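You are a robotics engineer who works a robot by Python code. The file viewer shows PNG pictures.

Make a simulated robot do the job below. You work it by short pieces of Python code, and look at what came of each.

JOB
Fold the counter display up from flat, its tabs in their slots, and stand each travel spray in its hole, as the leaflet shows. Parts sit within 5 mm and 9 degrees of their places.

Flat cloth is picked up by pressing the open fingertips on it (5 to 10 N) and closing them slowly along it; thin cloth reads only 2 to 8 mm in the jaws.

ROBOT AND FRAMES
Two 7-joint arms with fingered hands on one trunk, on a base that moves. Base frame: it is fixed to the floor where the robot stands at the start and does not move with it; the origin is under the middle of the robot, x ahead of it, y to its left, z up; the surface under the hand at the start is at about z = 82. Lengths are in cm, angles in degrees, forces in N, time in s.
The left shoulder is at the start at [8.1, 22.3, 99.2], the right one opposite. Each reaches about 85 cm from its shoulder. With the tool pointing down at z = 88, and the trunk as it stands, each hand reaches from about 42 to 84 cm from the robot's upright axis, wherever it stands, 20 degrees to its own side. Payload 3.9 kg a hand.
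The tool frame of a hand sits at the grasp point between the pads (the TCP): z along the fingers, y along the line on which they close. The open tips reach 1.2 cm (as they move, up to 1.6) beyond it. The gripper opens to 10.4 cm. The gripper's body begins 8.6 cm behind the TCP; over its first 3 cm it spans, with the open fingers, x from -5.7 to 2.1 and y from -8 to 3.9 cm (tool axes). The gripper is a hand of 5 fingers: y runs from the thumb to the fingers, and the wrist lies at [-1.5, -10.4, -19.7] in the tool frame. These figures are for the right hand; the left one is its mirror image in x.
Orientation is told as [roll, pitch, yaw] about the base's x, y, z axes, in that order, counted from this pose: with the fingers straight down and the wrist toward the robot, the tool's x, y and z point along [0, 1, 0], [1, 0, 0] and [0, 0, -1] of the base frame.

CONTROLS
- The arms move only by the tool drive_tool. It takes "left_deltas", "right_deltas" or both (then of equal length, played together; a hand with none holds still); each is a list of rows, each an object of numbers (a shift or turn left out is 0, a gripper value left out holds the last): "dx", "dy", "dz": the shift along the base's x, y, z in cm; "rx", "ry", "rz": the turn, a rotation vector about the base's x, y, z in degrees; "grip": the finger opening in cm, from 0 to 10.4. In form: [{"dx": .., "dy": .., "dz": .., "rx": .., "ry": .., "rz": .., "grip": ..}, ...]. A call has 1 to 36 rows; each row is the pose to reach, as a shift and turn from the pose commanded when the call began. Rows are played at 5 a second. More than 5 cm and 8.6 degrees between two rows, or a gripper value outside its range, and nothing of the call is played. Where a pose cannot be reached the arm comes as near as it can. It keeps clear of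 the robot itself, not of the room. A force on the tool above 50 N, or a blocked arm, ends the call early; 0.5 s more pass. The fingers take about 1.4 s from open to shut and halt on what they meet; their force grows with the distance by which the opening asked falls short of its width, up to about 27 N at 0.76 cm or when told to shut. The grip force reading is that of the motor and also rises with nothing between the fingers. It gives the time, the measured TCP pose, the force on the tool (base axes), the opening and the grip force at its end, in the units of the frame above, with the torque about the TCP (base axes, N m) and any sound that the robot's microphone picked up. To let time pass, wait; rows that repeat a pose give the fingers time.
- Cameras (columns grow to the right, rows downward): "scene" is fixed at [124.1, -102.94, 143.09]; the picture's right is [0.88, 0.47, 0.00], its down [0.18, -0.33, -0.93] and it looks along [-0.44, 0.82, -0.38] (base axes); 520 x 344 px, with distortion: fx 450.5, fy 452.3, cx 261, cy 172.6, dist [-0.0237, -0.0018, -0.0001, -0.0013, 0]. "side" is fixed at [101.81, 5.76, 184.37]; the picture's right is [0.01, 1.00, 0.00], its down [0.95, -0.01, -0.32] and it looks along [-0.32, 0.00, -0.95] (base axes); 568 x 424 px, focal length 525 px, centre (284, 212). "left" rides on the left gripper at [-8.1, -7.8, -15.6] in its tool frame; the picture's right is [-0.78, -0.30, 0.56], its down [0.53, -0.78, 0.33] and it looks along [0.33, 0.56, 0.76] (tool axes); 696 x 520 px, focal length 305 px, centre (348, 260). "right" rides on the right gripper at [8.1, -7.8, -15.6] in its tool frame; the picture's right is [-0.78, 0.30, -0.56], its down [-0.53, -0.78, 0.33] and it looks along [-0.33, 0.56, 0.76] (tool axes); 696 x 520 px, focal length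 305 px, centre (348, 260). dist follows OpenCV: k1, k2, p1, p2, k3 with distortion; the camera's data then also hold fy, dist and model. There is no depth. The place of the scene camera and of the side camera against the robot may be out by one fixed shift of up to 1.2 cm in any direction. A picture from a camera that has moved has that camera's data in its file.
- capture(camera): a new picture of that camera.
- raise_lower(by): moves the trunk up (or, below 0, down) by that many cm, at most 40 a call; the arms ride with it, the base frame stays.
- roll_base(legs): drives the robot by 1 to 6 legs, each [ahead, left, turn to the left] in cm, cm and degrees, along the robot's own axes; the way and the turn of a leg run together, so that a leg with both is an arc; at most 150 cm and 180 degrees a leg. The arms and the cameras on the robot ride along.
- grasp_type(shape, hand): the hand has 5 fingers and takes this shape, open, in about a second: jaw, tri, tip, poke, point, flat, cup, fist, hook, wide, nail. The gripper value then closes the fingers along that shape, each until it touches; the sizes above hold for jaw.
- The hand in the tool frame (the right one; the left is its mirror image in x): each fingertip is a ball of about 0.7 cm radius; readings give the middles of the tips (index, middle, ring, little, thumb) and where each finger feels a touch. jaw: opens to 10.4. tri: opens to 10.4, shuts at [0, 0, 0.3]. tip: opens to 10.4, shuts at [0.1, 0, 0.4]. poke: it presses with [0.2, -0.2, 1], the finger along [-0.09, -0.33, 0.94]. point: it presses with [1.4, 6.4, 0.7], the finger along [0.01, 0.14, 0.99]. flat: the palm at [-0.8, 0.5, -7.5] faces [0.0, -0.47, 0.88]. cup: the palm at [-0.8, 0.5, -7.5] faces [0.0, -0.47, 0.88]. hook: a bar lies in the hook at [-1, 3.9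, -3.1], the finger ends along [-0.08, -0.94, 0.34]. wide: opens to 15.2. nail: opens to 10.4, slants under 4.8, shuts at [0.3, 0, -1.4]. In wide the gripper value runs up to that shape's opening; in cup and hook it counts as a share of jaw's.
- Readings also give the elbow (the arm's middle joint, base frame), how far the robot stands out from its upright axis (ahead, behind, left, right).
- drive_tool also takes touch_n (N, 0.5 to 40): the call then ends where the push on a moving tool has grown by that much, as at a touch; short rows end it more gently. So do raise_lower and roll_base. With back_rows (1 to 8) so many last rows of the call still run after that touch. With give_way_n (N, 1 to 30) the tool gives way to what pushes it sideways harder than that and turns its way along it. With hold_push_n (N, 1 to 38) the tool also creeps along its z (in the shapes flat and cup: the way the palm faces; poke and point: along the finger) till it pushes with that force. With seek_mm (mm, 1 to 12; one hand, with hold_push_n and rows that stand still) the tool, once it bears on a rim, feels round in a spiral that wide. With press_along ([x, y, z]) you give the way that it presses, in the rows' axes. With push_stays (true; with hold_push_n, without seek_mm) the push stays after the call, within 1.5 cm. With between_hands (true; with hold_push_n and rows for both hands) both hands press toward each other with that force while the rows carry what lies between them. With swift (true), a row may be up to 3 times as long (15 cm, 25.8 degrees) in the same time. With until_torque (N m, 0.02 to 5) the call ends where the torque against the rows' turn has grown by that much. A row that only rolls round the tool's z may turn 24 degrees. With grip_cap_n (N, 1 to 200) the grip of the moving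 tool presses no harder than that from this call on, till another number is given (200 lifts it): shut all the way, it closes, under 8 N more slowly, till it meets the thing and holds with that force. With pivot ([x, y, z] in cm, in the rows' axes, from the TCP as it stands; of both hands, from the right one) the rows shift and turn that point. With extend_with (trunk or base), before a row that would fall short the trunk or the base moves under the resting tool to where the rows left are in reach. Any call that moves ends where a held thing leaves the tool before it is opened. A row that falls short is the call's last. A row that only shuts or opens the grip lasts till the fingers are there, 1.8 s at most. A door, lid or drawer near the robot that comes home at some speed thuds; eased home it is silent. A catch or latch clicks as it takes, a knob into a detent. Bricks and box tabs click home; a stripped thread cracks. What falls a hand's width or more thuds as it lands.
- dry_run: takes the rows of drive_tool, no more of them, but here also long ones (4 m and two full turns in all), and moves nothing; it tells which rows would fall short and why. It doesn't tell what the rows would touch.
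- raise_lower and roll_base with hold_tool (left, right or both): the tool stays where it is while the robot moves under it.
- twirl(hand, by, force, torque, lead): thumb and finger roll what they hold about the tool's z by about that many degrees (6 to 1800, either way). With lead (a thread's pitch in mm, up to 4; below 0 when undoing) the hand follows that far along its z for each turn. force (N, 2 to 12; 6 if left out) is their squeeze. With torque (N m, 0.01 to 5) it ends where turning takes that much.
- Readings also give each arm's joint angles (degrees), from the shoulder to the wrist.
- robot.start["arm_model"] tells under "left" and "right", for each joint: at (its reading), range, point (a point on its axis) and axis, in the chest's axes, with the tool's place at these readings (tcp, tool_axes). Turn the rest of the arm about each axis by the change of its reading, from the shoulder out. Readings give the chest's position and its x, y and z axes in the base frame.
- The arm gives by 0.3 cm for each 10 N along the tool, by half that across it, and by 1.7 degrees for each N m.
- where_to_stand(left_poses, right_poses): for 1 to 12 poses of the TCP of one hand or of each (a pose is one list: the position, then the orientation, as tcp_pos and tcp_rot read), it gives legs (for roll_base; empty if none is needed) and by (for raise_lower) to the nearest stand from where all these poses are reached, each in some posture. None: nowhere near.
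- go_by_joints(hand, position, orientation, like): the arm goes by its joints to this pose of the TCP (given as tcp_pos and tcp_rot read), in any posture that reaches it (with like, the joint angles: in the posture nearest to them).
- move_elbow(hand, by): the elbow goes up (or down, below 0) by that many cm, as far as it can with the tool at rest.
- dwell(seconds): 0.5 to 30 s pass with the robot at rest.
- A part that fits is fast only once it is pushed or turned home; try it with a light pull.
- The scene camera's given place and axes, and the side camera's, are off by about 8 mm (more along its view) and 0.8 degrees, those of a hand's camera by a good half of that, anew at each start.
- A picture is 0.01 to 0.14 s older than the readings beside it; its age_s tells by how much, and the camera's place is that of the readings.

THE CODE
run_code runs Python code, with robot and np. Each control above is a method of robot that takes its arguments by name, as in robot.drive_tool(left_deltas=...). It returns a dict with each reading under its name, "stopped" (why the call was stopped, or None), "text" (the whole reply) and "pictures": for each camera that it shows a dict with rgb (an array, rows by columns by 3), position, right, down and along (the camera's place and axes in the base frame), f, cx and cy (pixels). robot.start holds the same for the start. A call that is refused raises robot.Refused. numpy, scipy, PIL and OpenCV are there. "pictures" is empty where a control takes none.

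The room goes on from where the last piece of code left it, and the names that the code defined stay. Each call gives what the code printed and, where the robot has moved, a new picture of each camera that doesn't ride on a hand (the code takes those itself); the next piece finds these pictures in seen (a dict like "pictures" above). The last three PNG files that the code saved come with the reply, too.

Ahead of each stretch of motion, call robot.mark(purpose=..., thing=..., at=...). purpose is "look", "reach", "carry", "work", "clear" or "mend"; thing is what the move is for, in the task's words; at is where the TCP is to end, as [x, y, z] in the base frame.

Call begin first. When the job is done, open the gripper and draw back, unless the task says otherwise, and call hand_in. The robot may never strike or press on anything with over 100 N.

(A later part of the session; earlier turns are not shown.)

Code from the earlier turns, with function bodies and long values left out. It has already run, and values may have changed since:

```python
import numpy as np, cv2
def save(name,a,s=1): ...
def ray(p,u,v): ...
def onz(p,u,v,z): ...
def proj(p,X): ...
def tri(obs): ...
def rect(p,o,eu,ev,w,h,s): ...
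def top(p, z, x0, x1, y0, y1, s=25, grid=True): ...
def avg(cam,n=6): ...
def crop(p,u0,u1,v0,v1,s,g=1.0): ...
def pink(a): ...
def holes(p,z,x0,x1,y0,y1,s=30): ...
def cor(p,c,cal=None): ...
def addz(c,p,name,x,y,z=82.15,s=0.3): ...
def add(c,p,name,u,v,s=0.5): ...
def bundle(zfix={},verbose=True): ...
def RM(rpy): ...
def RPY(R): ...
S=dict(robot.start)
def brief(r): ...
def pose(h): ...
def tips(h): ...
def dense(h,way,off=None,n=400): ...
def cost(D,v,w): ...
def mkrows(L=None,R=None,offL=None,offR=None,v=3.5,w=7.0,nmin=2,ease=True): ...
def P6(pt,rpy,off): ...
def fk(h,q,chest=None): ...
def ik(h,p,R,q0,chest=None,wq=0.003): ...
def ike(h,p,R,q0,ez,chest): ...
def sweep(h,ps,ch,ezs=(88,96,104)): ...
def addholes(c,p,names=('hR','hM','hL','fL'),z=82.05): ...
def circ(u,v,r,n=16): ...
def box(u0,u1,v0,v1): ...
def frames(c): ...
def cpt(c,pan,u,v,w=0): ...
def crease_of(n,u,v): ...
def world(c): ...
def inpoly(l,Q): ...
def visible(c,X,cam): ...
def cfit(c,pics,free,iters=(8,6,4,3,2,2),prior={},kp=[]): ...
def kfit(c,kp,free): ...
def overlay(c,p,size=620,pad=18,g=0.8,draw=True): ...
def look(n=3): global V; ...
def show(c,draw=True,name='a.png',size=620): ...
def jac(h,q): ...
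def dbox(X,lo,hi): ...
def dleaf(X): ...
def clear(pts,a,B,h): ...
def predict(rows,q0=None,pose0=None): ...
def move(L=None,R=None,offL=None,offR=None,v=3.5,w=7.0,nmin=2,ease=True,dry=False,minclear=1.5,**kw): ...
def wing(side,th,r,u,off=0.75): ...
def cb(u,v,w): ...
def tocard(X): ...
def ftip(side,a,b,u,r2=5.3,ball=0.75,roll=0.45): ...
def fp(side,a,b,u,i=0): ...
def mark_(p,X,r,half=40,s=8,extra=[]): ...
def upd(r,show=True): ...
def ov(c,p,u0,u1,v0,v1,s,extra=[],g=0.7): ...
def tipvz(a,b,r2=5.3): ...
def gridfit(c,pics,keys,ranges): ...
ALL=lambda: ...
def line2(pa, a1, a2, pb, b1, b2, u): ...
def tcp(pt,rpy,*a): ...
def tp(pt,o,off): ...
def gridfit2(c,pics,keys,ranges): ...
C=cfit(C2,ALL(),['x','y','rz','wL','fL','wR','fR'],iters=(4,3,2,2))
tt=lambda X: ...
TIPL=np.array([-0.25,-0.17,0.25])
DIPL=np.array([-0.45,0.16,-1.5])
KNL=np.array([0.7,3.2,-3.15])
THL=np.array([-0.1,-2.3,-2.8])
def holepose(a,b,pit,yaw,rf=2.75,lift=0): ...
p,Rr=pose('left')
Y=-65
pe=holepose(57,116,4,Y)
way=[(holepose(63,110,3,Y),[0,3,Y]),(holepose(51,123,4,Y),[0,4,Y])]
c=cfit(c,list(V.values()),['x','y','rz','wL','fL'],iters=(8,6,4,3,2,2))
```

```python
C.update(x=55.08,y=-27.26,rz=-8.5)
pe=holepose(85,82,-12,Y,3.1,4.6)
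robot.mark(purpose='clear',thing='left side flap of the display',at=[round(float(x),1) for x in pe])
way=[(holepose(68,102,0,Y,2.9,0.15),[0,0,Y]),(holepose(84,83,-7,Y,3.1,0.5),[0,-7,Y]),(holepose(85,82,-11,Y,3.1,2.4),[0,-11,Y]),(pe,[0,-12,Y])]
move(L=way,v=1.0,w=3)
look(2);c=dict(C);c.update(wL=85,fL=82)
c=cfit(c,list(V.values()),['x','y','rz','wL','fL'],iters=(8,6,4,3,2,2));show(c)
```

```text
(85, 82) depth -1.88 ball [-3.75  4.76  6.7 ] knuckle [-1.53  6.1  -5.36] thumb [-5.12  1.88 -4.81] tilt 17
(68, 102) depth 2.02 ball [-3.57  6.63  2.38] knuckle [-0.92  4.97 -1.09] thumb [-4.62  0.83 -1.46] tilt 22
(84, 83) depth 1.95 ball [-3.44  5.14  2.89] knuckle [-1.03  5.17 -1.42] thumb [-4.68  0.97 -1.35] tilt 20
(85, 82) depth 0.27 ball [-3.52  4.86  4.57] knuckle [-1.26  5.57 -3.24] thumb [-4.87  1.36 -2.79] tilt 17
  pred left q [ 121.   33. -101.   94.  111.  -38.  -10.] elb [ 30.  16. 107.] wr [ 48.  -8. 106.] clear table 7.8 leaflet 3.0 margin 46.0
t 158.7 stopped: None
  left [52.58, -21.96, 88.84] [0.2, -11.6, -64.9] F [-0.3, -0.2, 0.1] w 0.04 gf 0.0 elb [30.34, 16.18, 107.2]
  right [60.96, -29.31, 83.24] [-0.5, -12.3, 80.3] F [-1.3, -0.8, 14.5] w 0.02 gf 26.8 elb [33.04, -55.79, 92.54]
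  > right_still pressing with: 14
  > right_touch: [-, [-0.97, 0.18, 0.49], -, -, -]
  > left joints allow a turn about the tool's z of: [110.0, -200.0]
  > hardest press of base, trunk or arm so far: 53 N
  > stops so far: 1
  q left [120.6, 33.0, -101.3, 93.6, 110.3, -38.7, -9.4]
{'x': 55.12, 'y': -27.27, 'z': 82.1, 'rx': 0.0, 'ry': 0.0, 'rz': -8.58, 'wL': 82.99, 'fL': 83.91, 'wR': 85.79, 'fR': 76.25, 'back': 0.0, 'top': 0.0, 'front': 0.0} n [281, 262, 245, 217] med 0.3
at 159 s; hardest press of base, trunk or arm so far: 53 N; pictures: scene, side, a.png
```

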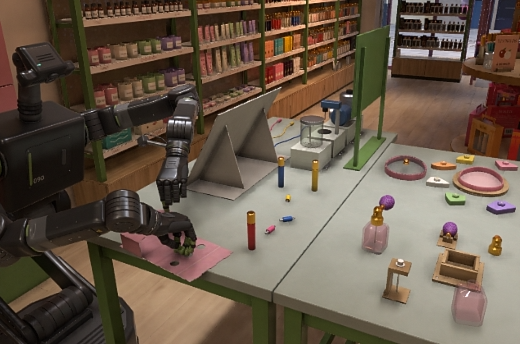

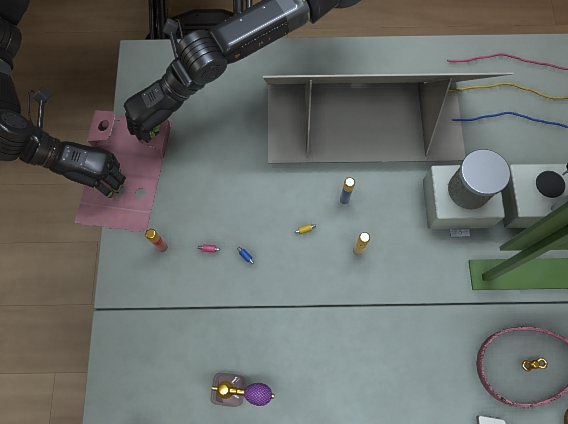

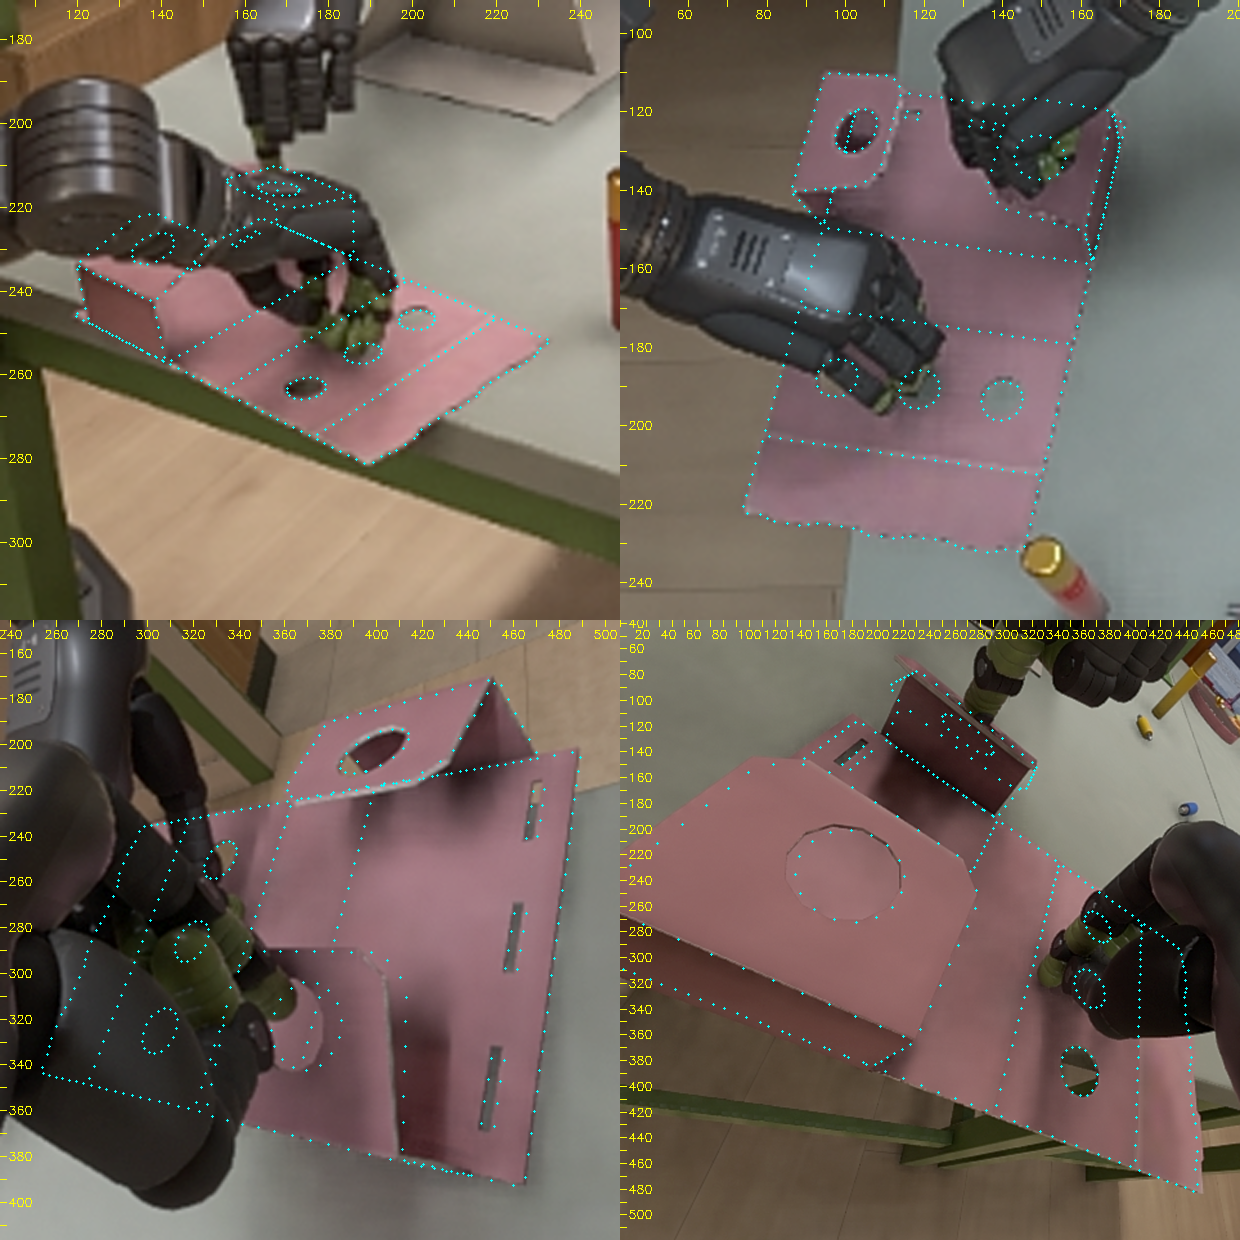

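```python
c.update(fL=68)
c=cfit(c,list(V.values()),['x','y','rz','wL','fL'],iters=(6,4,3,2,2));show(c)
look(2);c2=cfit(c,list(V.values()),['x','y','rz','wL','fL'],iters=(4,3,2,2))
p,Rr=pose('left');Rf,tf=frames(c2)['fL'];print('ball in flap frame',(Rf.T@(p+Rr@TIPL-tf)-[0,11.65,0]).round(2))
save('b.png',np.hstack([crop(V['left'],330,480,260,410,5,0.8),crop(V['right'],190,340,50,200,5,0.6)]))
```

```text
{'x': 55.11, 'y': -27.26, 'z': 82.1, 'rx': 0.0, 'ry': 0.0, 'rz': -8.54, 'wL': 83.14, 'fL': 66.72, 'wR': 85.79, 'fR': 76.25, 'back': 0.0, 'top': 0.0, 'front': 0.0} n [276, 262, 253, 227] med 0.26
{'x': 55.11, 'y': -27.26, 'z': 82.1, 'rx': 0.0, 'ry': 0.0, 'rz': -8.51, 'wL': 83.16, 'fL': 66.56, 'wR': 85.79, 'fR': 76.25, 'back': 0.0, 'top': 0.0, 'front': 0.0} n [278, 265, 258, 219] med 0.26
ball in flap frame [-3.56  3.91 -0.43]
at 159 s; hardest press of base, trunk or arm so far: 53 N; pictures: a.png, b.png
```

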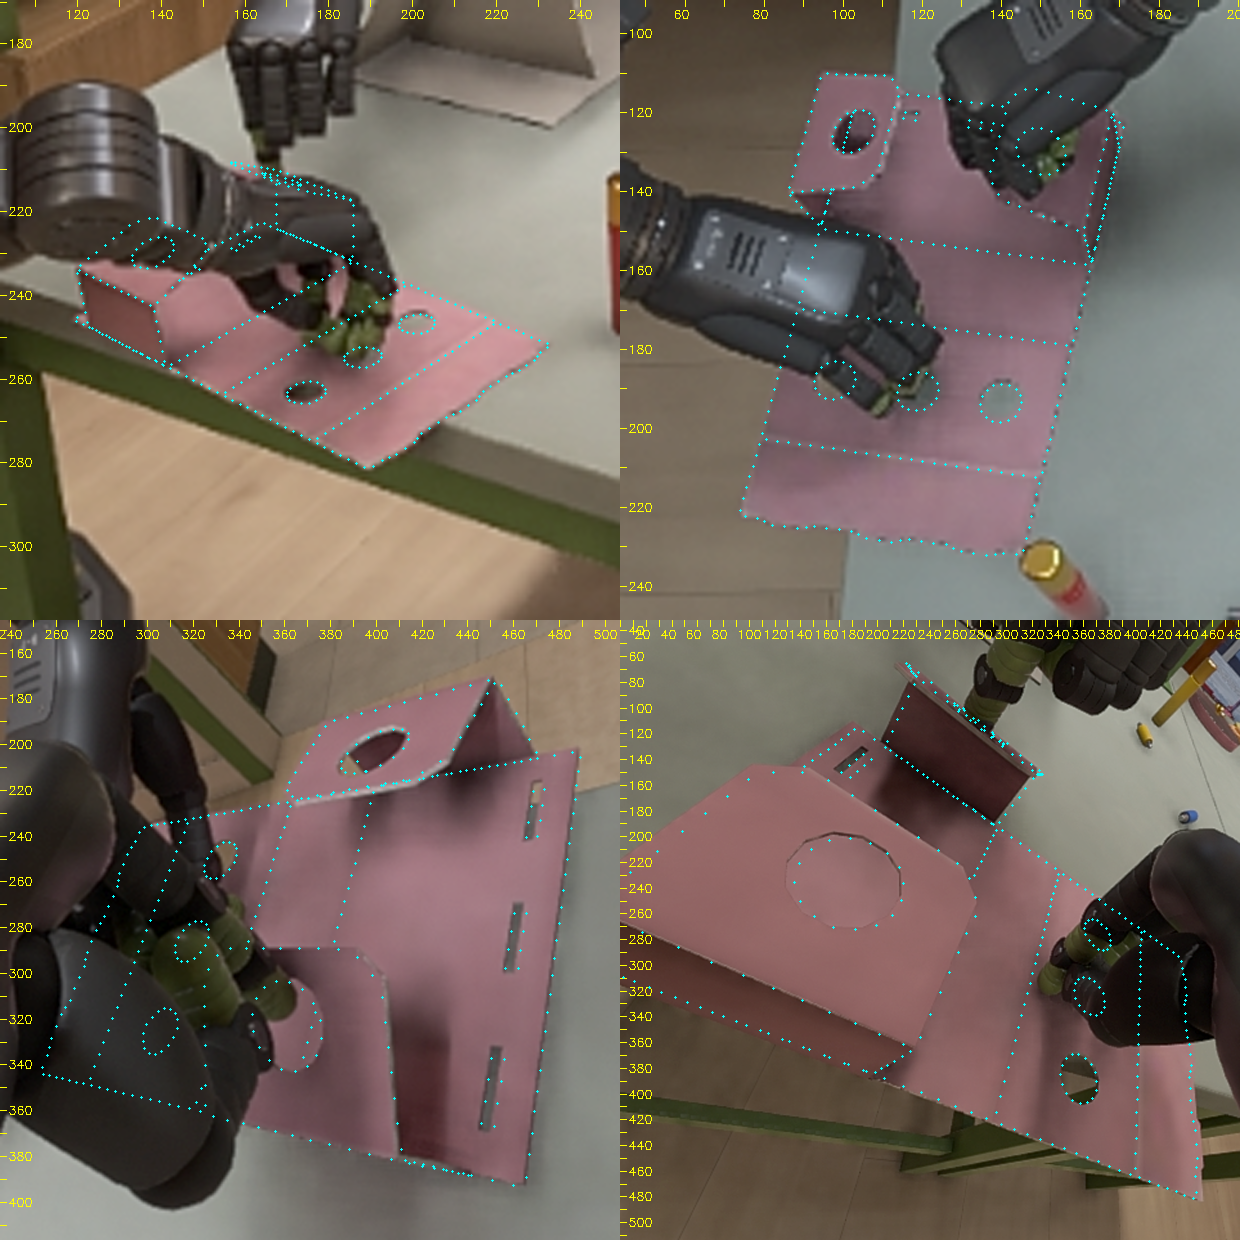

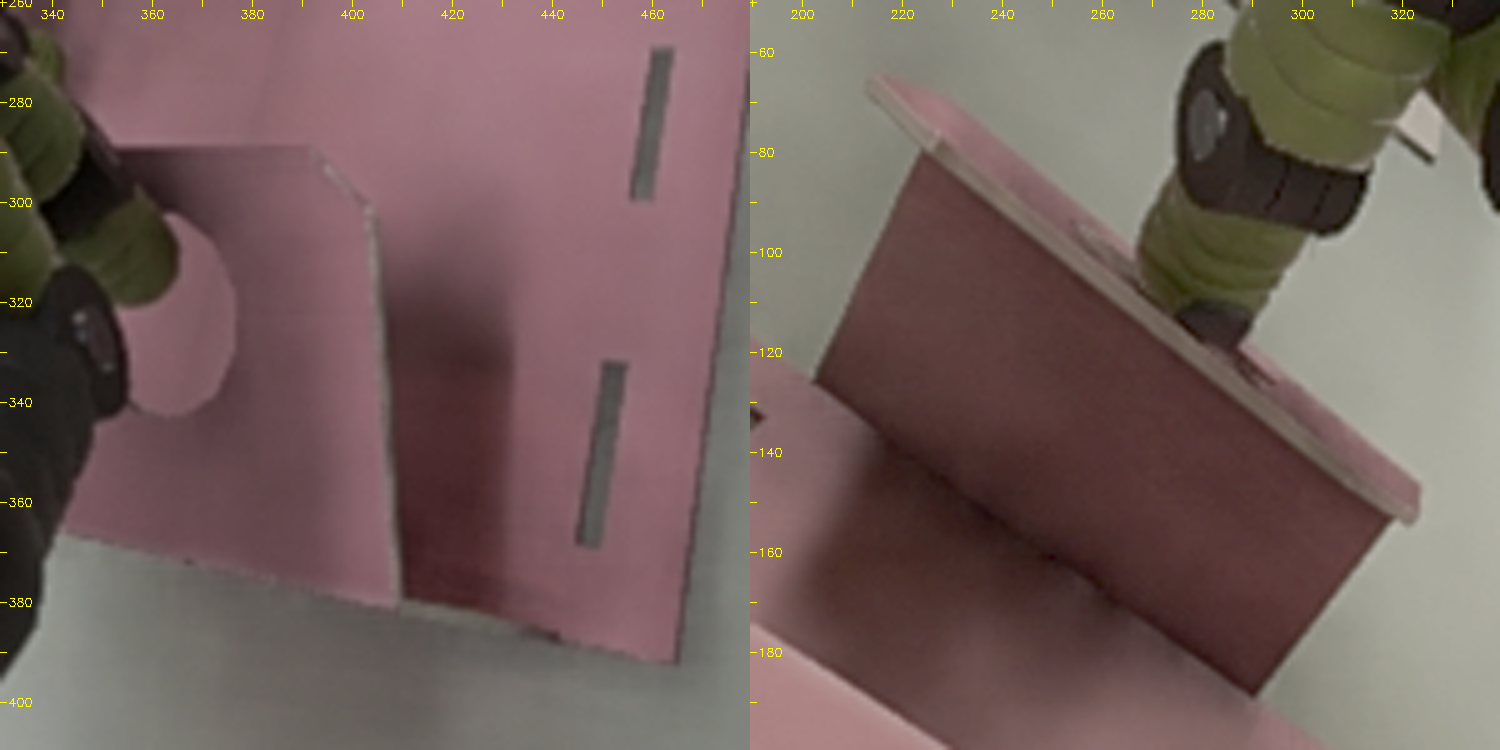

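```python
C.update(c2)
p,Rr=pose('left');ev=cb(0,1,0)-cb(0,0,0)
pe=p+0.7*ev+[0,0,2.2]
robot.mark(purpose='clear',thing='left side flap of the display',at=[round(float(x),1) for x in pe])
move(L=[(p+0.6*ev+[0,0,0.4],None),(pe,None)],v=1.0)
look(2)
for f0 in(66,83):
    c=dict(C);c.update(wL=85,fL=f0)
    c=cfit(c,list(V.values()),['x','y','rz','wL','fL'],iters=(8,6,4,3,2,2))
show(c)
```

```text
pred left q [ 122.   34. -100.   93.  113.  -42.  -11.] elb [ 30.  17. 108.] wr [ 48.  -8. 108.] clear table 12.3 leaflet 4.2 margin 47.0
t 160.3 stopped: None
  left [52.64, -21.27, 90.84] [0.2, -11.6, -64.9] F [0.2, 0.6, 0.6] w 0.04 gf 0.0 elb [29.9, 16.7, 107.78]
  right [60.96, -29.31, 83.24] [-0.5, -12.3, 80.3] F [-1.4, -1.3, 14.4] w 0.02 gf 26.8 elb [33.04, -55.79, 92.54]
  > right_still pressing with: 14
  > right_touch: [-, [-0.91, 0.22, 0.45], -, -, -]
  > left joints allow a turn about the tool's z of: [100.0, -200.0]
  > hardest press of base, trunk or arm so far: 53 N
  > stops so far: 1
  q left [121.7, 33.9, -99.1, 92.8, 112.2, -42.0, -10.6]
{'x': 55.15, 'y': -27.28, 'z': 82.1, 'rx': 0.0, 'ry': 0.0, 'rz': -8.66, 'wL': 80.98, 'fL': 72.53, 'wR': 85.79, 'fR': 76.25, 'back': 0.0, 'top': 0.0, 'front': 0.0} n [296, 264, 246, 216] med 0.49
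{'x': 55.15, 'y': -27.28, 'z': 82.1, 'rx': 0.0, 'ry': 0.0, 'rz': -8.66, 'wL': 81.01, 'fL': 86.56, 'wR': 85.79, 'fR': 76.25, 'back': 0.0, 'top': 0.0, 'front': 0.0} n [281, 264, 225, 206] med 0.48
at 160 s; hardest press of base, trunk or arm so far: 53 N; pictures: scene, side, a.png
```

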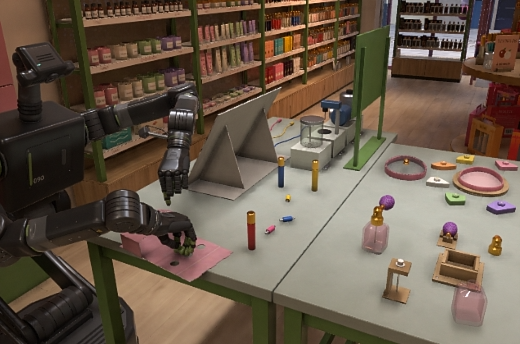

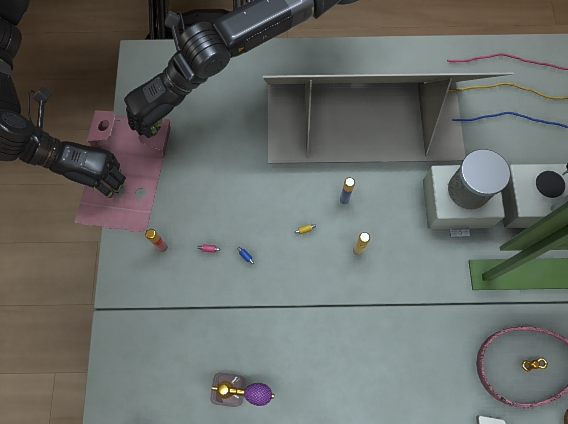

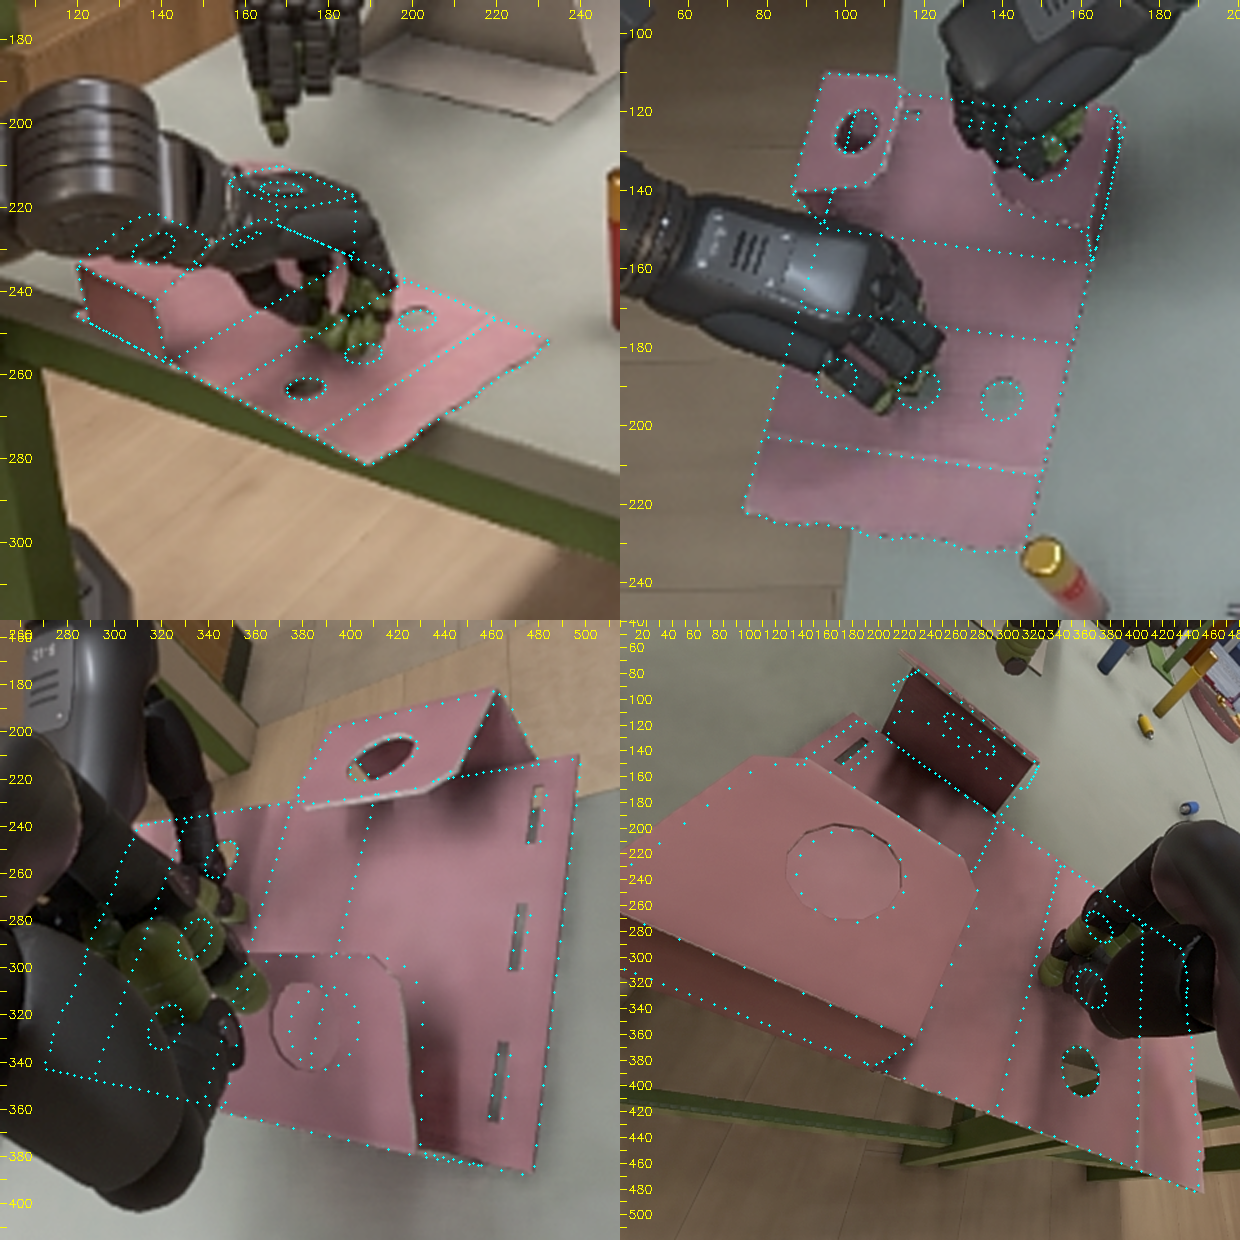

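```python
for f0 in(58,63):
    c=dict(C);c.update(wL=81,fL=f0)
    c=cfit(c,list(V.values()),['x','y','rz','wL','fL'],iters=(3,2,2))
show(c)
save('b.png',np.hstack([crop(V['left'],345,495,260,410,5,0.8),crop(V['right'],190,340,50,200,5,0.6)]))
```

```text
{'x': 55.14, 'y': -27.28, 'z': 82.1, 'rx': 0.0, 'ry': 0.0, 'rz': -8.61, 'wL': 81.1, 'fL': 62.63, 'wR': 85.79, 'fR': 76.25, 'back': 0.0, 'top': 0.0, 'front': 0.0} n [296, 262, 238, 199] med 0.46
{'x': 55.14, 'y': -27.28, 'z': 82.1, 'rx': 0.0, 'ry': 0.0, 'rz': -8.61, 'wL': 81.08, 'fL': 65.77, 'wR': 85.79, 'fR': 76.25, 'back': 0.0, 'top': 0.0, 'front': 0.0} n [291, 265, 246, 205] med 0.47
at 160 s; hardest press of base, trunk or arm so far: 53 N; pictures: a.png, b.png
```

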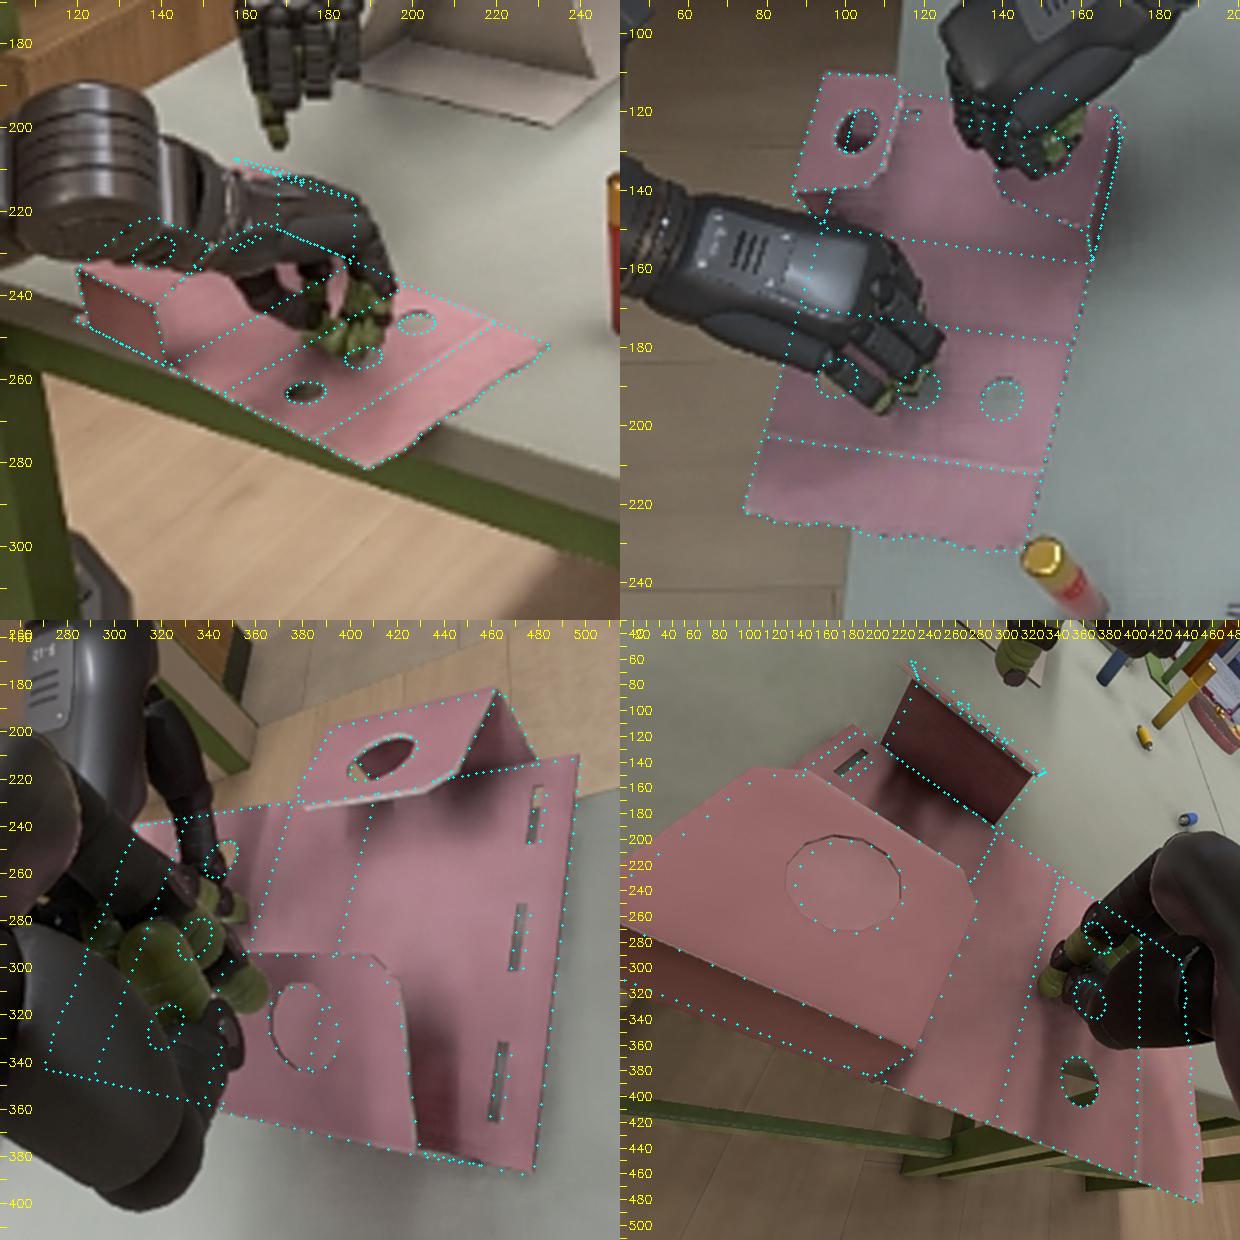

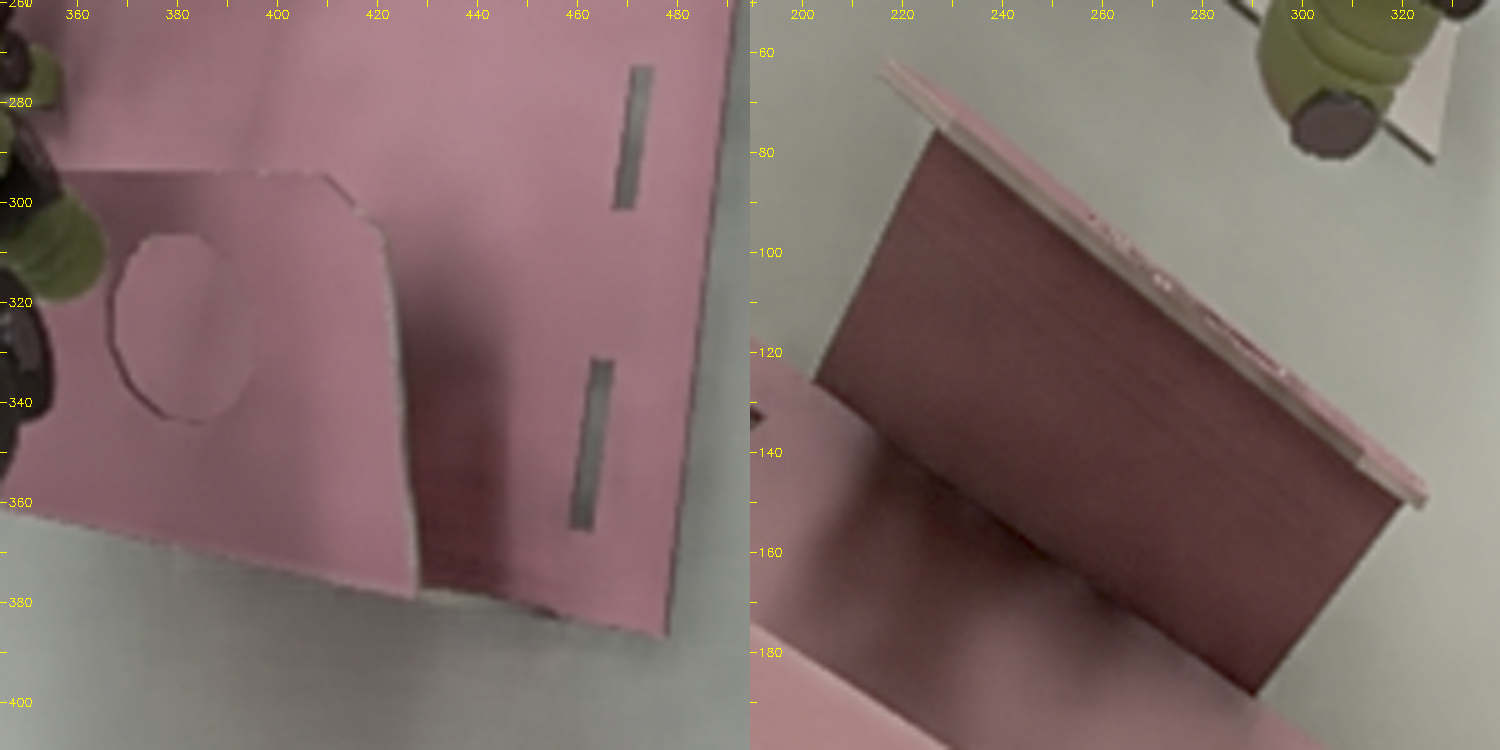

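```python
C.update(c);C['fL']=66.3
FT=np.array([0,10.6,-1.9])   # guess for flat middle fingertip
def cpose(u,v,w,rpy,off): return tcp(cb(u,v,w),rpy,off)
for yaw in(-9,-20,-30):
    rp=[0,2,yaw];print('yaw',yaw)
    FL=np.array([1.2,10.6,-1.9])
    p1=cpose(-9.6,0,5.0,rp,FL);p2=cpose(-4.6,-0.5,0.85,rp,FL);print(p1.round(1),p2.round(1))
    p,_=pose('left')
    rows=mkrows(L=[(p+[-6,-1,0],[0,-6,-45]),(p1,rp),(p2,rp)]);predict(rows);print(robot.dry_run(**rows)['text'][:400])
p,_=pose('right');rp=[0,-15,81.4];FR=np.array([1.0,10.2,-2.1])
w=[(p+[0,0,2.5],None),(cpose(10.5,-9.5,5,rp,FR),rp),(cpose(10.5,-9.5,-1.8,rp,FR),rp),(cpose(10.5,-5.5,-1.8,rp,FR),rp),(cpose(8,-4,7,rp,FR),rp),(cpose(1,-4,11,rp,FR),rp),(cpose(-6,-4,5.5,rp,FR),rp)]
rows=mkrows(R=w);predict(rows);print(robot.dry_run(**rows)['text'][:600])
print(S['chest position'],S['robot x, y, heading'],S['stands out'])
```

```text
yaw -9
[ 34.9 -25.4  85.6] [ 39.8 -26.6  81.4]
  pred left q [ 141.    6. -120.  117.   76.  -58.  108.] elb [ 30.   2. 119.] wr [ 30. -24. 102.] clear table 5.4 leaflet 5.6 margin 27.0
every row is in reach
left fingertips at the last pose, as now bent (base frame): [[39.7, -26.8, 81.2], [39.7, -25.6, 86.3], [39.7, -24.0, 87.1], [39.8, -22.8, 87.7], [39.5, -27.1, 85.7]]
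yaw -20
[ 35.2 -23.3  85.6] [ 40.1 -24.6  81.4]
  pred left q [ 140.   13. -121.  121.   71.  -52.   96.] elb [ 30.   6. 118.] wr [ 31. -20. 102.] clear table 5.4 leaflet 5.6 margin 23.0
every row is in reach
left fingertips at the last pose, as now bent (base frame): [[40.0, -24.8, 81.2], [40.2, -23.6, 86.3], [40.5, -22.0, 87.1], [40.8, -20.8, 87.7], [39.7, -25.0, 85.7]]
yaw -30
[ 35.8 -21.5  85.6] [ 40.7 -22.8  81.4]
  pred left q [ 138.   20. -121.  121.   70.  -47.   82.] elb [ 29.  10. 116.] wr [ 33. -17. 102.] clear table 5.4 leaflet 5.5 margin 23.0
every row is in reach
left fingertips at the last pose, as now bent (base frame): [[40.5, -23.0, 81.2], [40.9, -21.8, 86.3], [41.5, -20.3, 87.1], [42.0, -19.2, 87.7], [40.2, -23.2, 85.7]]
  pred right q [ 73.  51. -45.  95. 109. -74. -47.] elb [ 22. -69.  90.] wr [ 47. -55. 100.] clear table 7.7 leaflet 33.3 margin 41.0
right hand would fall short: row 9 (row 9: the arm is stretched; short by 1.2 cm and 0.0 degrees; another posture of the arm reaches the last pose; with extend_with the robot looks for a place from which the rows are in reach)
right fingertips at the last pose, as now bent (base frame): [[47.5, -39.7, 81.8], [49.5, -39.7, 81.9], [50.9, -39.8, 82.0], [52.4, -40.2, 83.3], [48.5, -39.4, 82.3]]
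[-0.74, -22.22, 100.54] [-5.35, -22.12, 0.1] [72.2, 43.9, 46.0, 41.4]
at 160 s; hardest press of base, trunk or arm so far: 53 N; pictures: scene, side
```

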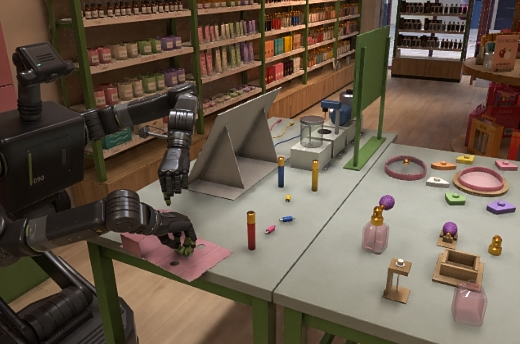

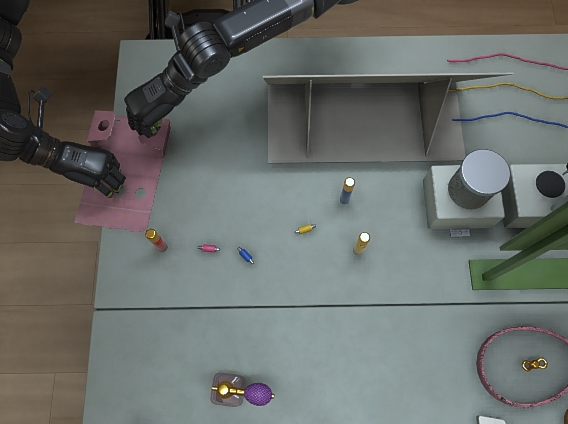

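```python
RL=[0,2,-22];RR_=[0,-15,70]
pl,_=pose('left');pr,_=pose('right')
l1=cpose(-9.8,0,5.0,RL,FL);r1=cpose(9.5,-10,-1.8,RR_,FR)
wl=[(pl+[-8,-1,0.6],[0,-6,-48]),(l1,RL)]
wr=[(pr+[0,0,2.6],None),(pr+[-0.5,-8,3.0],[0,-13,77]),(r1+[0.5,2,4.5],[0,-15,72]),(r1,RR_)]
rows=mkrows(L=wl,R=wr,v=3);predict(rows);d=robot.dry_run(**rows);print(d['text'][:300],l1,r1)
print([ (r['dx'],r['dy'],r['dz']) for r in rows['right_deltas']])
if 'every row' in d['text']:
    robot.mark(purpose='reach',thing='base (left hand) and back wall (right hand) of the display',at=[round(float(x),1) for x in r1])
    move(L=wl,R=wr,v=3)
    upd(robot.grasp_type(shape='flat',hand='left'),False);upd(robot.grasp_type(shape='flat',hand='right'))
    print(S['left_fingertips'],S['right_fingertips'])
    look(2);c=cfit(C,list(V.values()),['x','y','rz','wL','fL','wR','fR'],iters=(4,3,2,2));show(c)
    save('b.png',np.hstack([V['left']['rgb'],V['right']['rgb']]))
```

```text
pred left q [ 147.   19. -115.  130.   77.  -56.   95.] elb [ 27.   9. 120.] wr [ 26. -18. 106.] clear table 9.5 leaflet 5.6 margin 14.0
  pred right q [ 77.  40. -46.  57. 106. -74. -66.] elb [ 27. -64.  89.] wr [ 57. -62.  92.] clear table 7.5 leaflet 33.2 margin 41.0
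every row is in reach
left fingertips at the last pose, as now bent (base frame): [[35.0, -23.2, 85.4], [35.2, -21.9, 90.4], [35.6, -20.3, 91.2], [35.9, -19.2, 91.8], [34.7, -23.4, 89.8]]
right fingertips at the last pose, as now bent (base frame): [[60.1, -47.6, 74.5], [62.0, -48.0, 74.6], [63.4, - [ 35.12 -22.93  85.57] [ 60.79 -47.68  75.63]
[(0.0, 0.0, 0.879), (-0.026, -0.296, 2.713), (-0.258, -3.207, 2.916), (-0.442, -6.129, 2.986), (-0.471, -9.046, 2.874), (-0.219, -11.674, 1.644), (0.091, -13.909, -0.217), (0.313, -15.843, -2.402), (0.215, -17.379, -4.882), (-0.04, -18.119, -6.775), (-0.168, -18.366, -7.608)]
  pred left q [ 147.   19. -115.  130.   77.  -56.   95.] elb [ 27.   9. 120.] wr [ 26. -18. 106.] clear table 9.5 leaflet 5.6 margin 14.0
  pred right q [ 77.  40. -46.  57. 106. -74. -66.] elb [ 27. -64.  89.] wr [ 57. -62.  92.] clear table 7.5 leaflet 33.2 margin 41.0
t 163.7 stopped: None
  left [35.1, -22.92, 85.78] [-0.4, 1.8, -22.0] F [1.3, 1.2, 0.3] w 0.04 gf 0.1 elb [27.02, 9.02, 119.75]
  right [60.69, -47.75, 74.71] [0.4, -14.4, 69.8] F [-0.3, 0.5, 0.7] w 0.02 gf 26.8 elb [26.66, -64.4, 88.56]
  > left joints allow a turn about the tool's z of: [240.0, -120.0]
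  > right joints allow a turn about the tool's z of: [210.0, -30.0]
  > hardest press of base, trunk or arm so far: 53 N
  > stops so far: 1
  q left [145.2, 19.3, -114.4, 130.4, 75.9, -56.8, 95.6]
  q right [76.0, 39.4, -46.2, 56.3, 104.9, -74.7, -66.8]
t 165.5 stopped: None
  left [35.1, -22.91, 85.78] [-0.2, 1.9, -22.0] F [0.3, 0.0, -0.5] w 0.04 gf 0.0 elb [27.02, 9.02, 119.75]
  right [60.69, -47.74, 74.71] [0.4, -14.4, 69.8] F [0.2, 0.1, -0.4] w 9.57 gf 0.1 elb [26.66, -64.4, 88.56]
  > hardest press of base, trunk or arm so far: 53 N
  > stops so far: 1
[[-1.15, 9.2, -1.96], [1.19, 10.64, -1.96], [3.33, 9.63, -2.37], [5.55, 7.62, -3.62], [-4.14, 5.65, -4.77]] [[1.22, 9.1, -1.89], [-1.19, 10.23, -1.53], [-3.18, 9.35, -1.75], [-5.66, 7.02, -3.02], [4.26, 5.52, -4.6]]
{'x': 55.12, 'y': -27.45, 'z': 82.1, 'rx': 0.0, 'ry': 0.0, 'rz': -7.96, 'wL': 79.67, 'fL': 65.93, 'wR': 84.42, 'fR': 77.95, 'back': 0.0, 'top': 0.0, 'front': 0.0} n [331, 318, 240, 67] med 0.29
at 165 s; hardest press of base, trunk or arm so far: 53 N; pictures: scene, side, a.png, b.png
```

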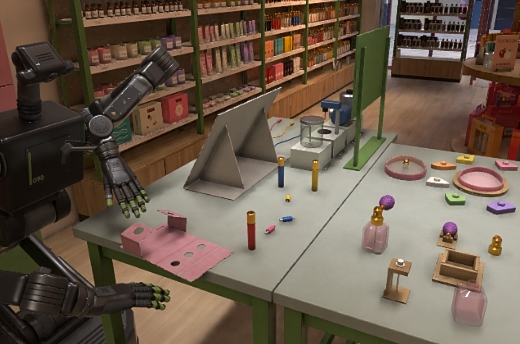

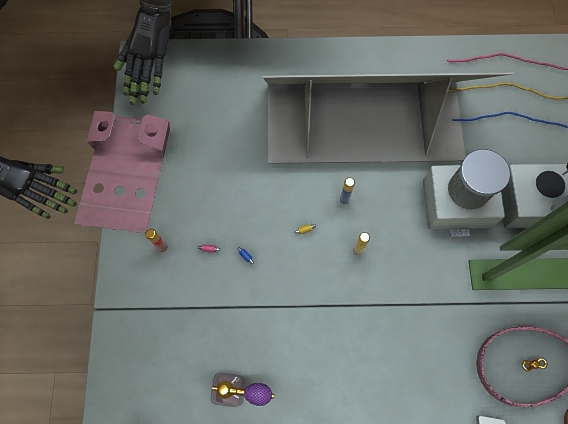

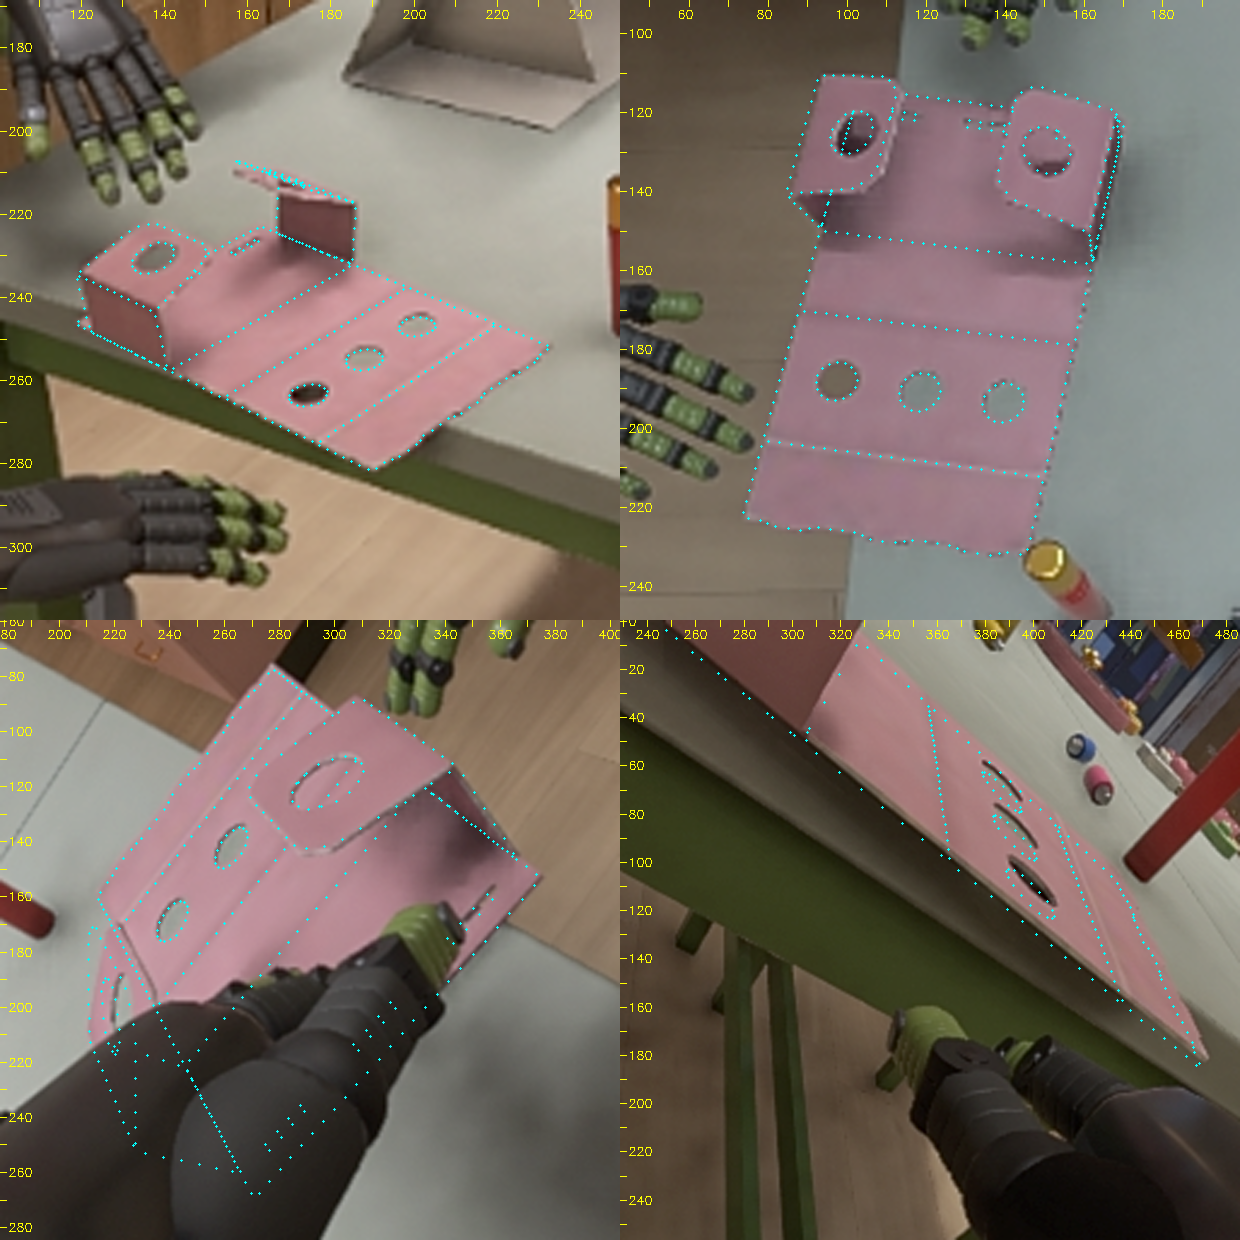

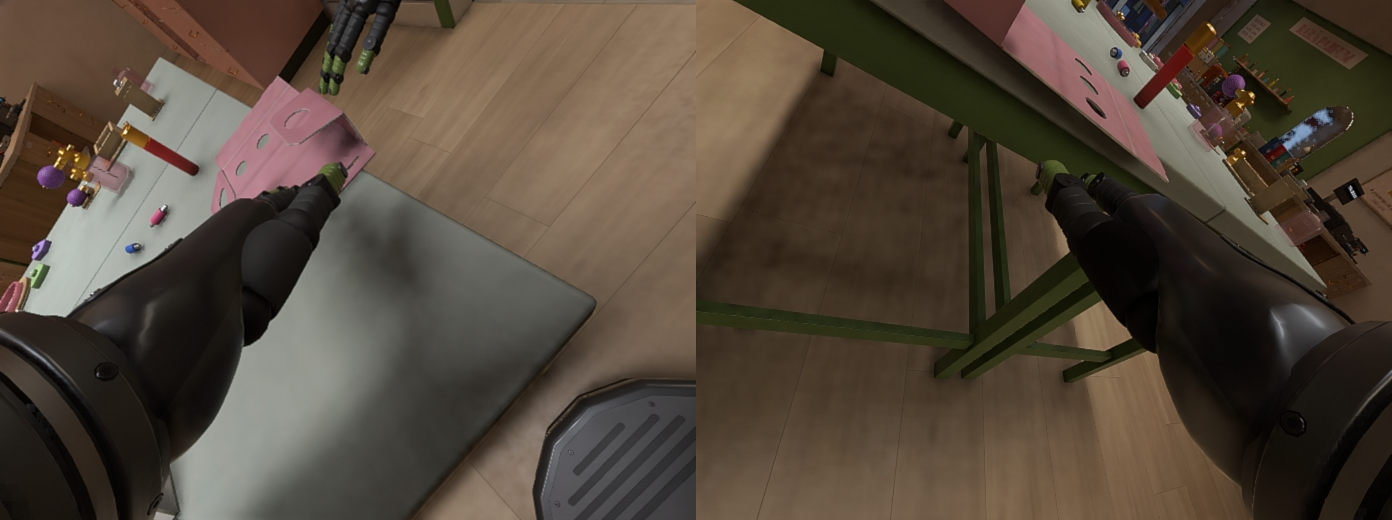

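```python
C.update(c);C['x']=55.12;C['y']=-27.35;C['rz']=-8.3
FL=np.array([1.19,10.64,-1.96]);FR=np.array([1.2,9.2,-1.96])
RL=[-4,1,-19];RR_=[0,-15,71]
l2=cpose(-4.3,0.2,1.05,RL,FL)
wl=[(cb(-8.3,0.1,2.4),[-2,1.5,-20.5]),(cb(-4.3,0.2,1.05),RL)]
wr=[(cb(9.6,-6.2,-1.9),RR_)]
for h,rp,pt,off,T in(('L',RL,cb(-4.3,0.2,1.05),FL,S['left_fingertips']),('R',RR_,cb(9.6,-6.2,-1.9),FR,np.array(S['left_fingertips'])*[-1,1,1])):
    p=tcp(pt,rp,off);print(h,[tocard(p+RM(rp)@t).round(1).tolist() for t in np.array(T)],(p+RM(rp)@np.array(T)[1]).round(1))
robot.mark(purpose='reach',thing='base of the display (hold it down)',at=[round(float(x),1) for x in l2])
move(L=wl,R=wr,offL=FL,offR=FR,v=1.6)
upd(robot.drive_tool(left_deltas=[{'dz':0}]*3,hold_push_n=16,push_stays=True,press_along=[0,0,-1]))
print([tocard(x).round(2).tolist() for x in tips('left')]);print([tocard(x).round(2).tolist() for x in tips('right')])
look(2);c=cfit(C,list(V.values()),['x','y','rz'],iters=(4,3,2,2));show(c)
```

```text
L [[-6.1, -1.8, 1.2], [-4.3, 0.2, 1.0], [-4.9, 2.5, 1.3], [-6.4, 5.1, 2.5], [-10.1, -3.9, 4.3]] [ 50.9 -26.5  83.1]
R [[9.6, -6.2, -1.9], [12.2, -5.3, -1.5], [14.1, -6.7, -1.4], [15.9, -9.4, -0.7], [5.9, -9.7, -0.1]] [ 66.4 -34.3  80.6]
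  pred left q [ 136.   17. -119.  122.   66.  -53.   99.] elb [ 30.   8. 116.] wr [ 32. -18. 101.] clear table 4.9 leaflet 15.3 margin 22.0
  pred right q [ 78.  35. -48.  56. 103. -73. -64.] elb [ 29. -62.  89.] wr [ 58. -58.  93.] clear table 11.1 leaflet 48.5 margin 42.0
t 167.4 stopped: None
  left [40.47, -24.19, 81.24] [-4.0, 0.9, -19.2] F [0.1, 0.3, 0.6] w 0.04 gf 0.0 elb [29.86, 8.2, 116.31]
  right [62.28, -43.33, 76.0] [0.0, -15.2, 70.9] F [-0.4, 0.3, -0.9] w 9.57 gf 0.0 elb [28.76, -61.72, 89.27]
  > left joints allow a turn about the tool's z of: [30.0, -130.0]
  > right joints allow a turn about the tool's z of: [200.0, -30.0]
  > hardest press of base, trunk or arm so far: 53 N
  > stops so far: 1
  q left [135.6, 17.3, -120.1, 121.9, 65.1, -51.9, 98.9]
  q right [77.9, 34.1, -47.0, 54.6, 102.8, -73.1, -64.9]
t 168.7 stopped: None
  left [40.45, -24.3, 80.28] [-4.1, -0.6, -19.2] F [-2.5, 0.3, 7.3] w 0.04 gf 0.0 elb [30.49, 8.14, 115.02]
  right [62.23, -43.31, 75.99] [0.0, -15.2, 70.9] F [-0.2, 0.1, 0.3] w 9.57 gf 0.1 elb [28.29, -61.25, 89.22]
  > left_mean force: [-1.47, 0.63, 5.63]
  > left_still pressing with: 16
  > left_touch: [[-1.11, 9.53, -1.75], [1.16, 10.96, -1.74], [3.33, 9.89, -1.99], -, -]
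  > right_mean force: [-0.03, 0.3, -0.14]
  > left joints allow a turn about the tool's z of: [40.0, -130.0]
  > hardest press of base, trunk or arm so far: 53 N
  > stops so far: 1
[[-5.91, -1.92, 0.69], [-3.91, -0.02, 0.58], [-4.65, 2.41, 0.55], [-6.47, 5.11, 1.46], [-10.18, -3.88, 3.29]]
[[9.72, -6.06, -1.16], [12.28, -5.46, -1.34], [14.15, -6.67, -1.33], [15.91, -9.62, -0.71], [6.08, -9.91, -0.12]]
{'x': 55.18, 'y': -27.31, 'z': 82.1, 'rx': 0.0, 'ry': 0.0, 'rz': -8.16, 'wL': 79.67, 'fL': 65.93, 'wR': 84.42, 'fR': 77.95, 'back': 0.0, 'top': 0.0, 'front': 0.0} n [246, 173, 121, 57] med 0.49
at 169 s; hardest press of base, trunk or arm so far: 53 N; pictures: scene, side, a.png
```

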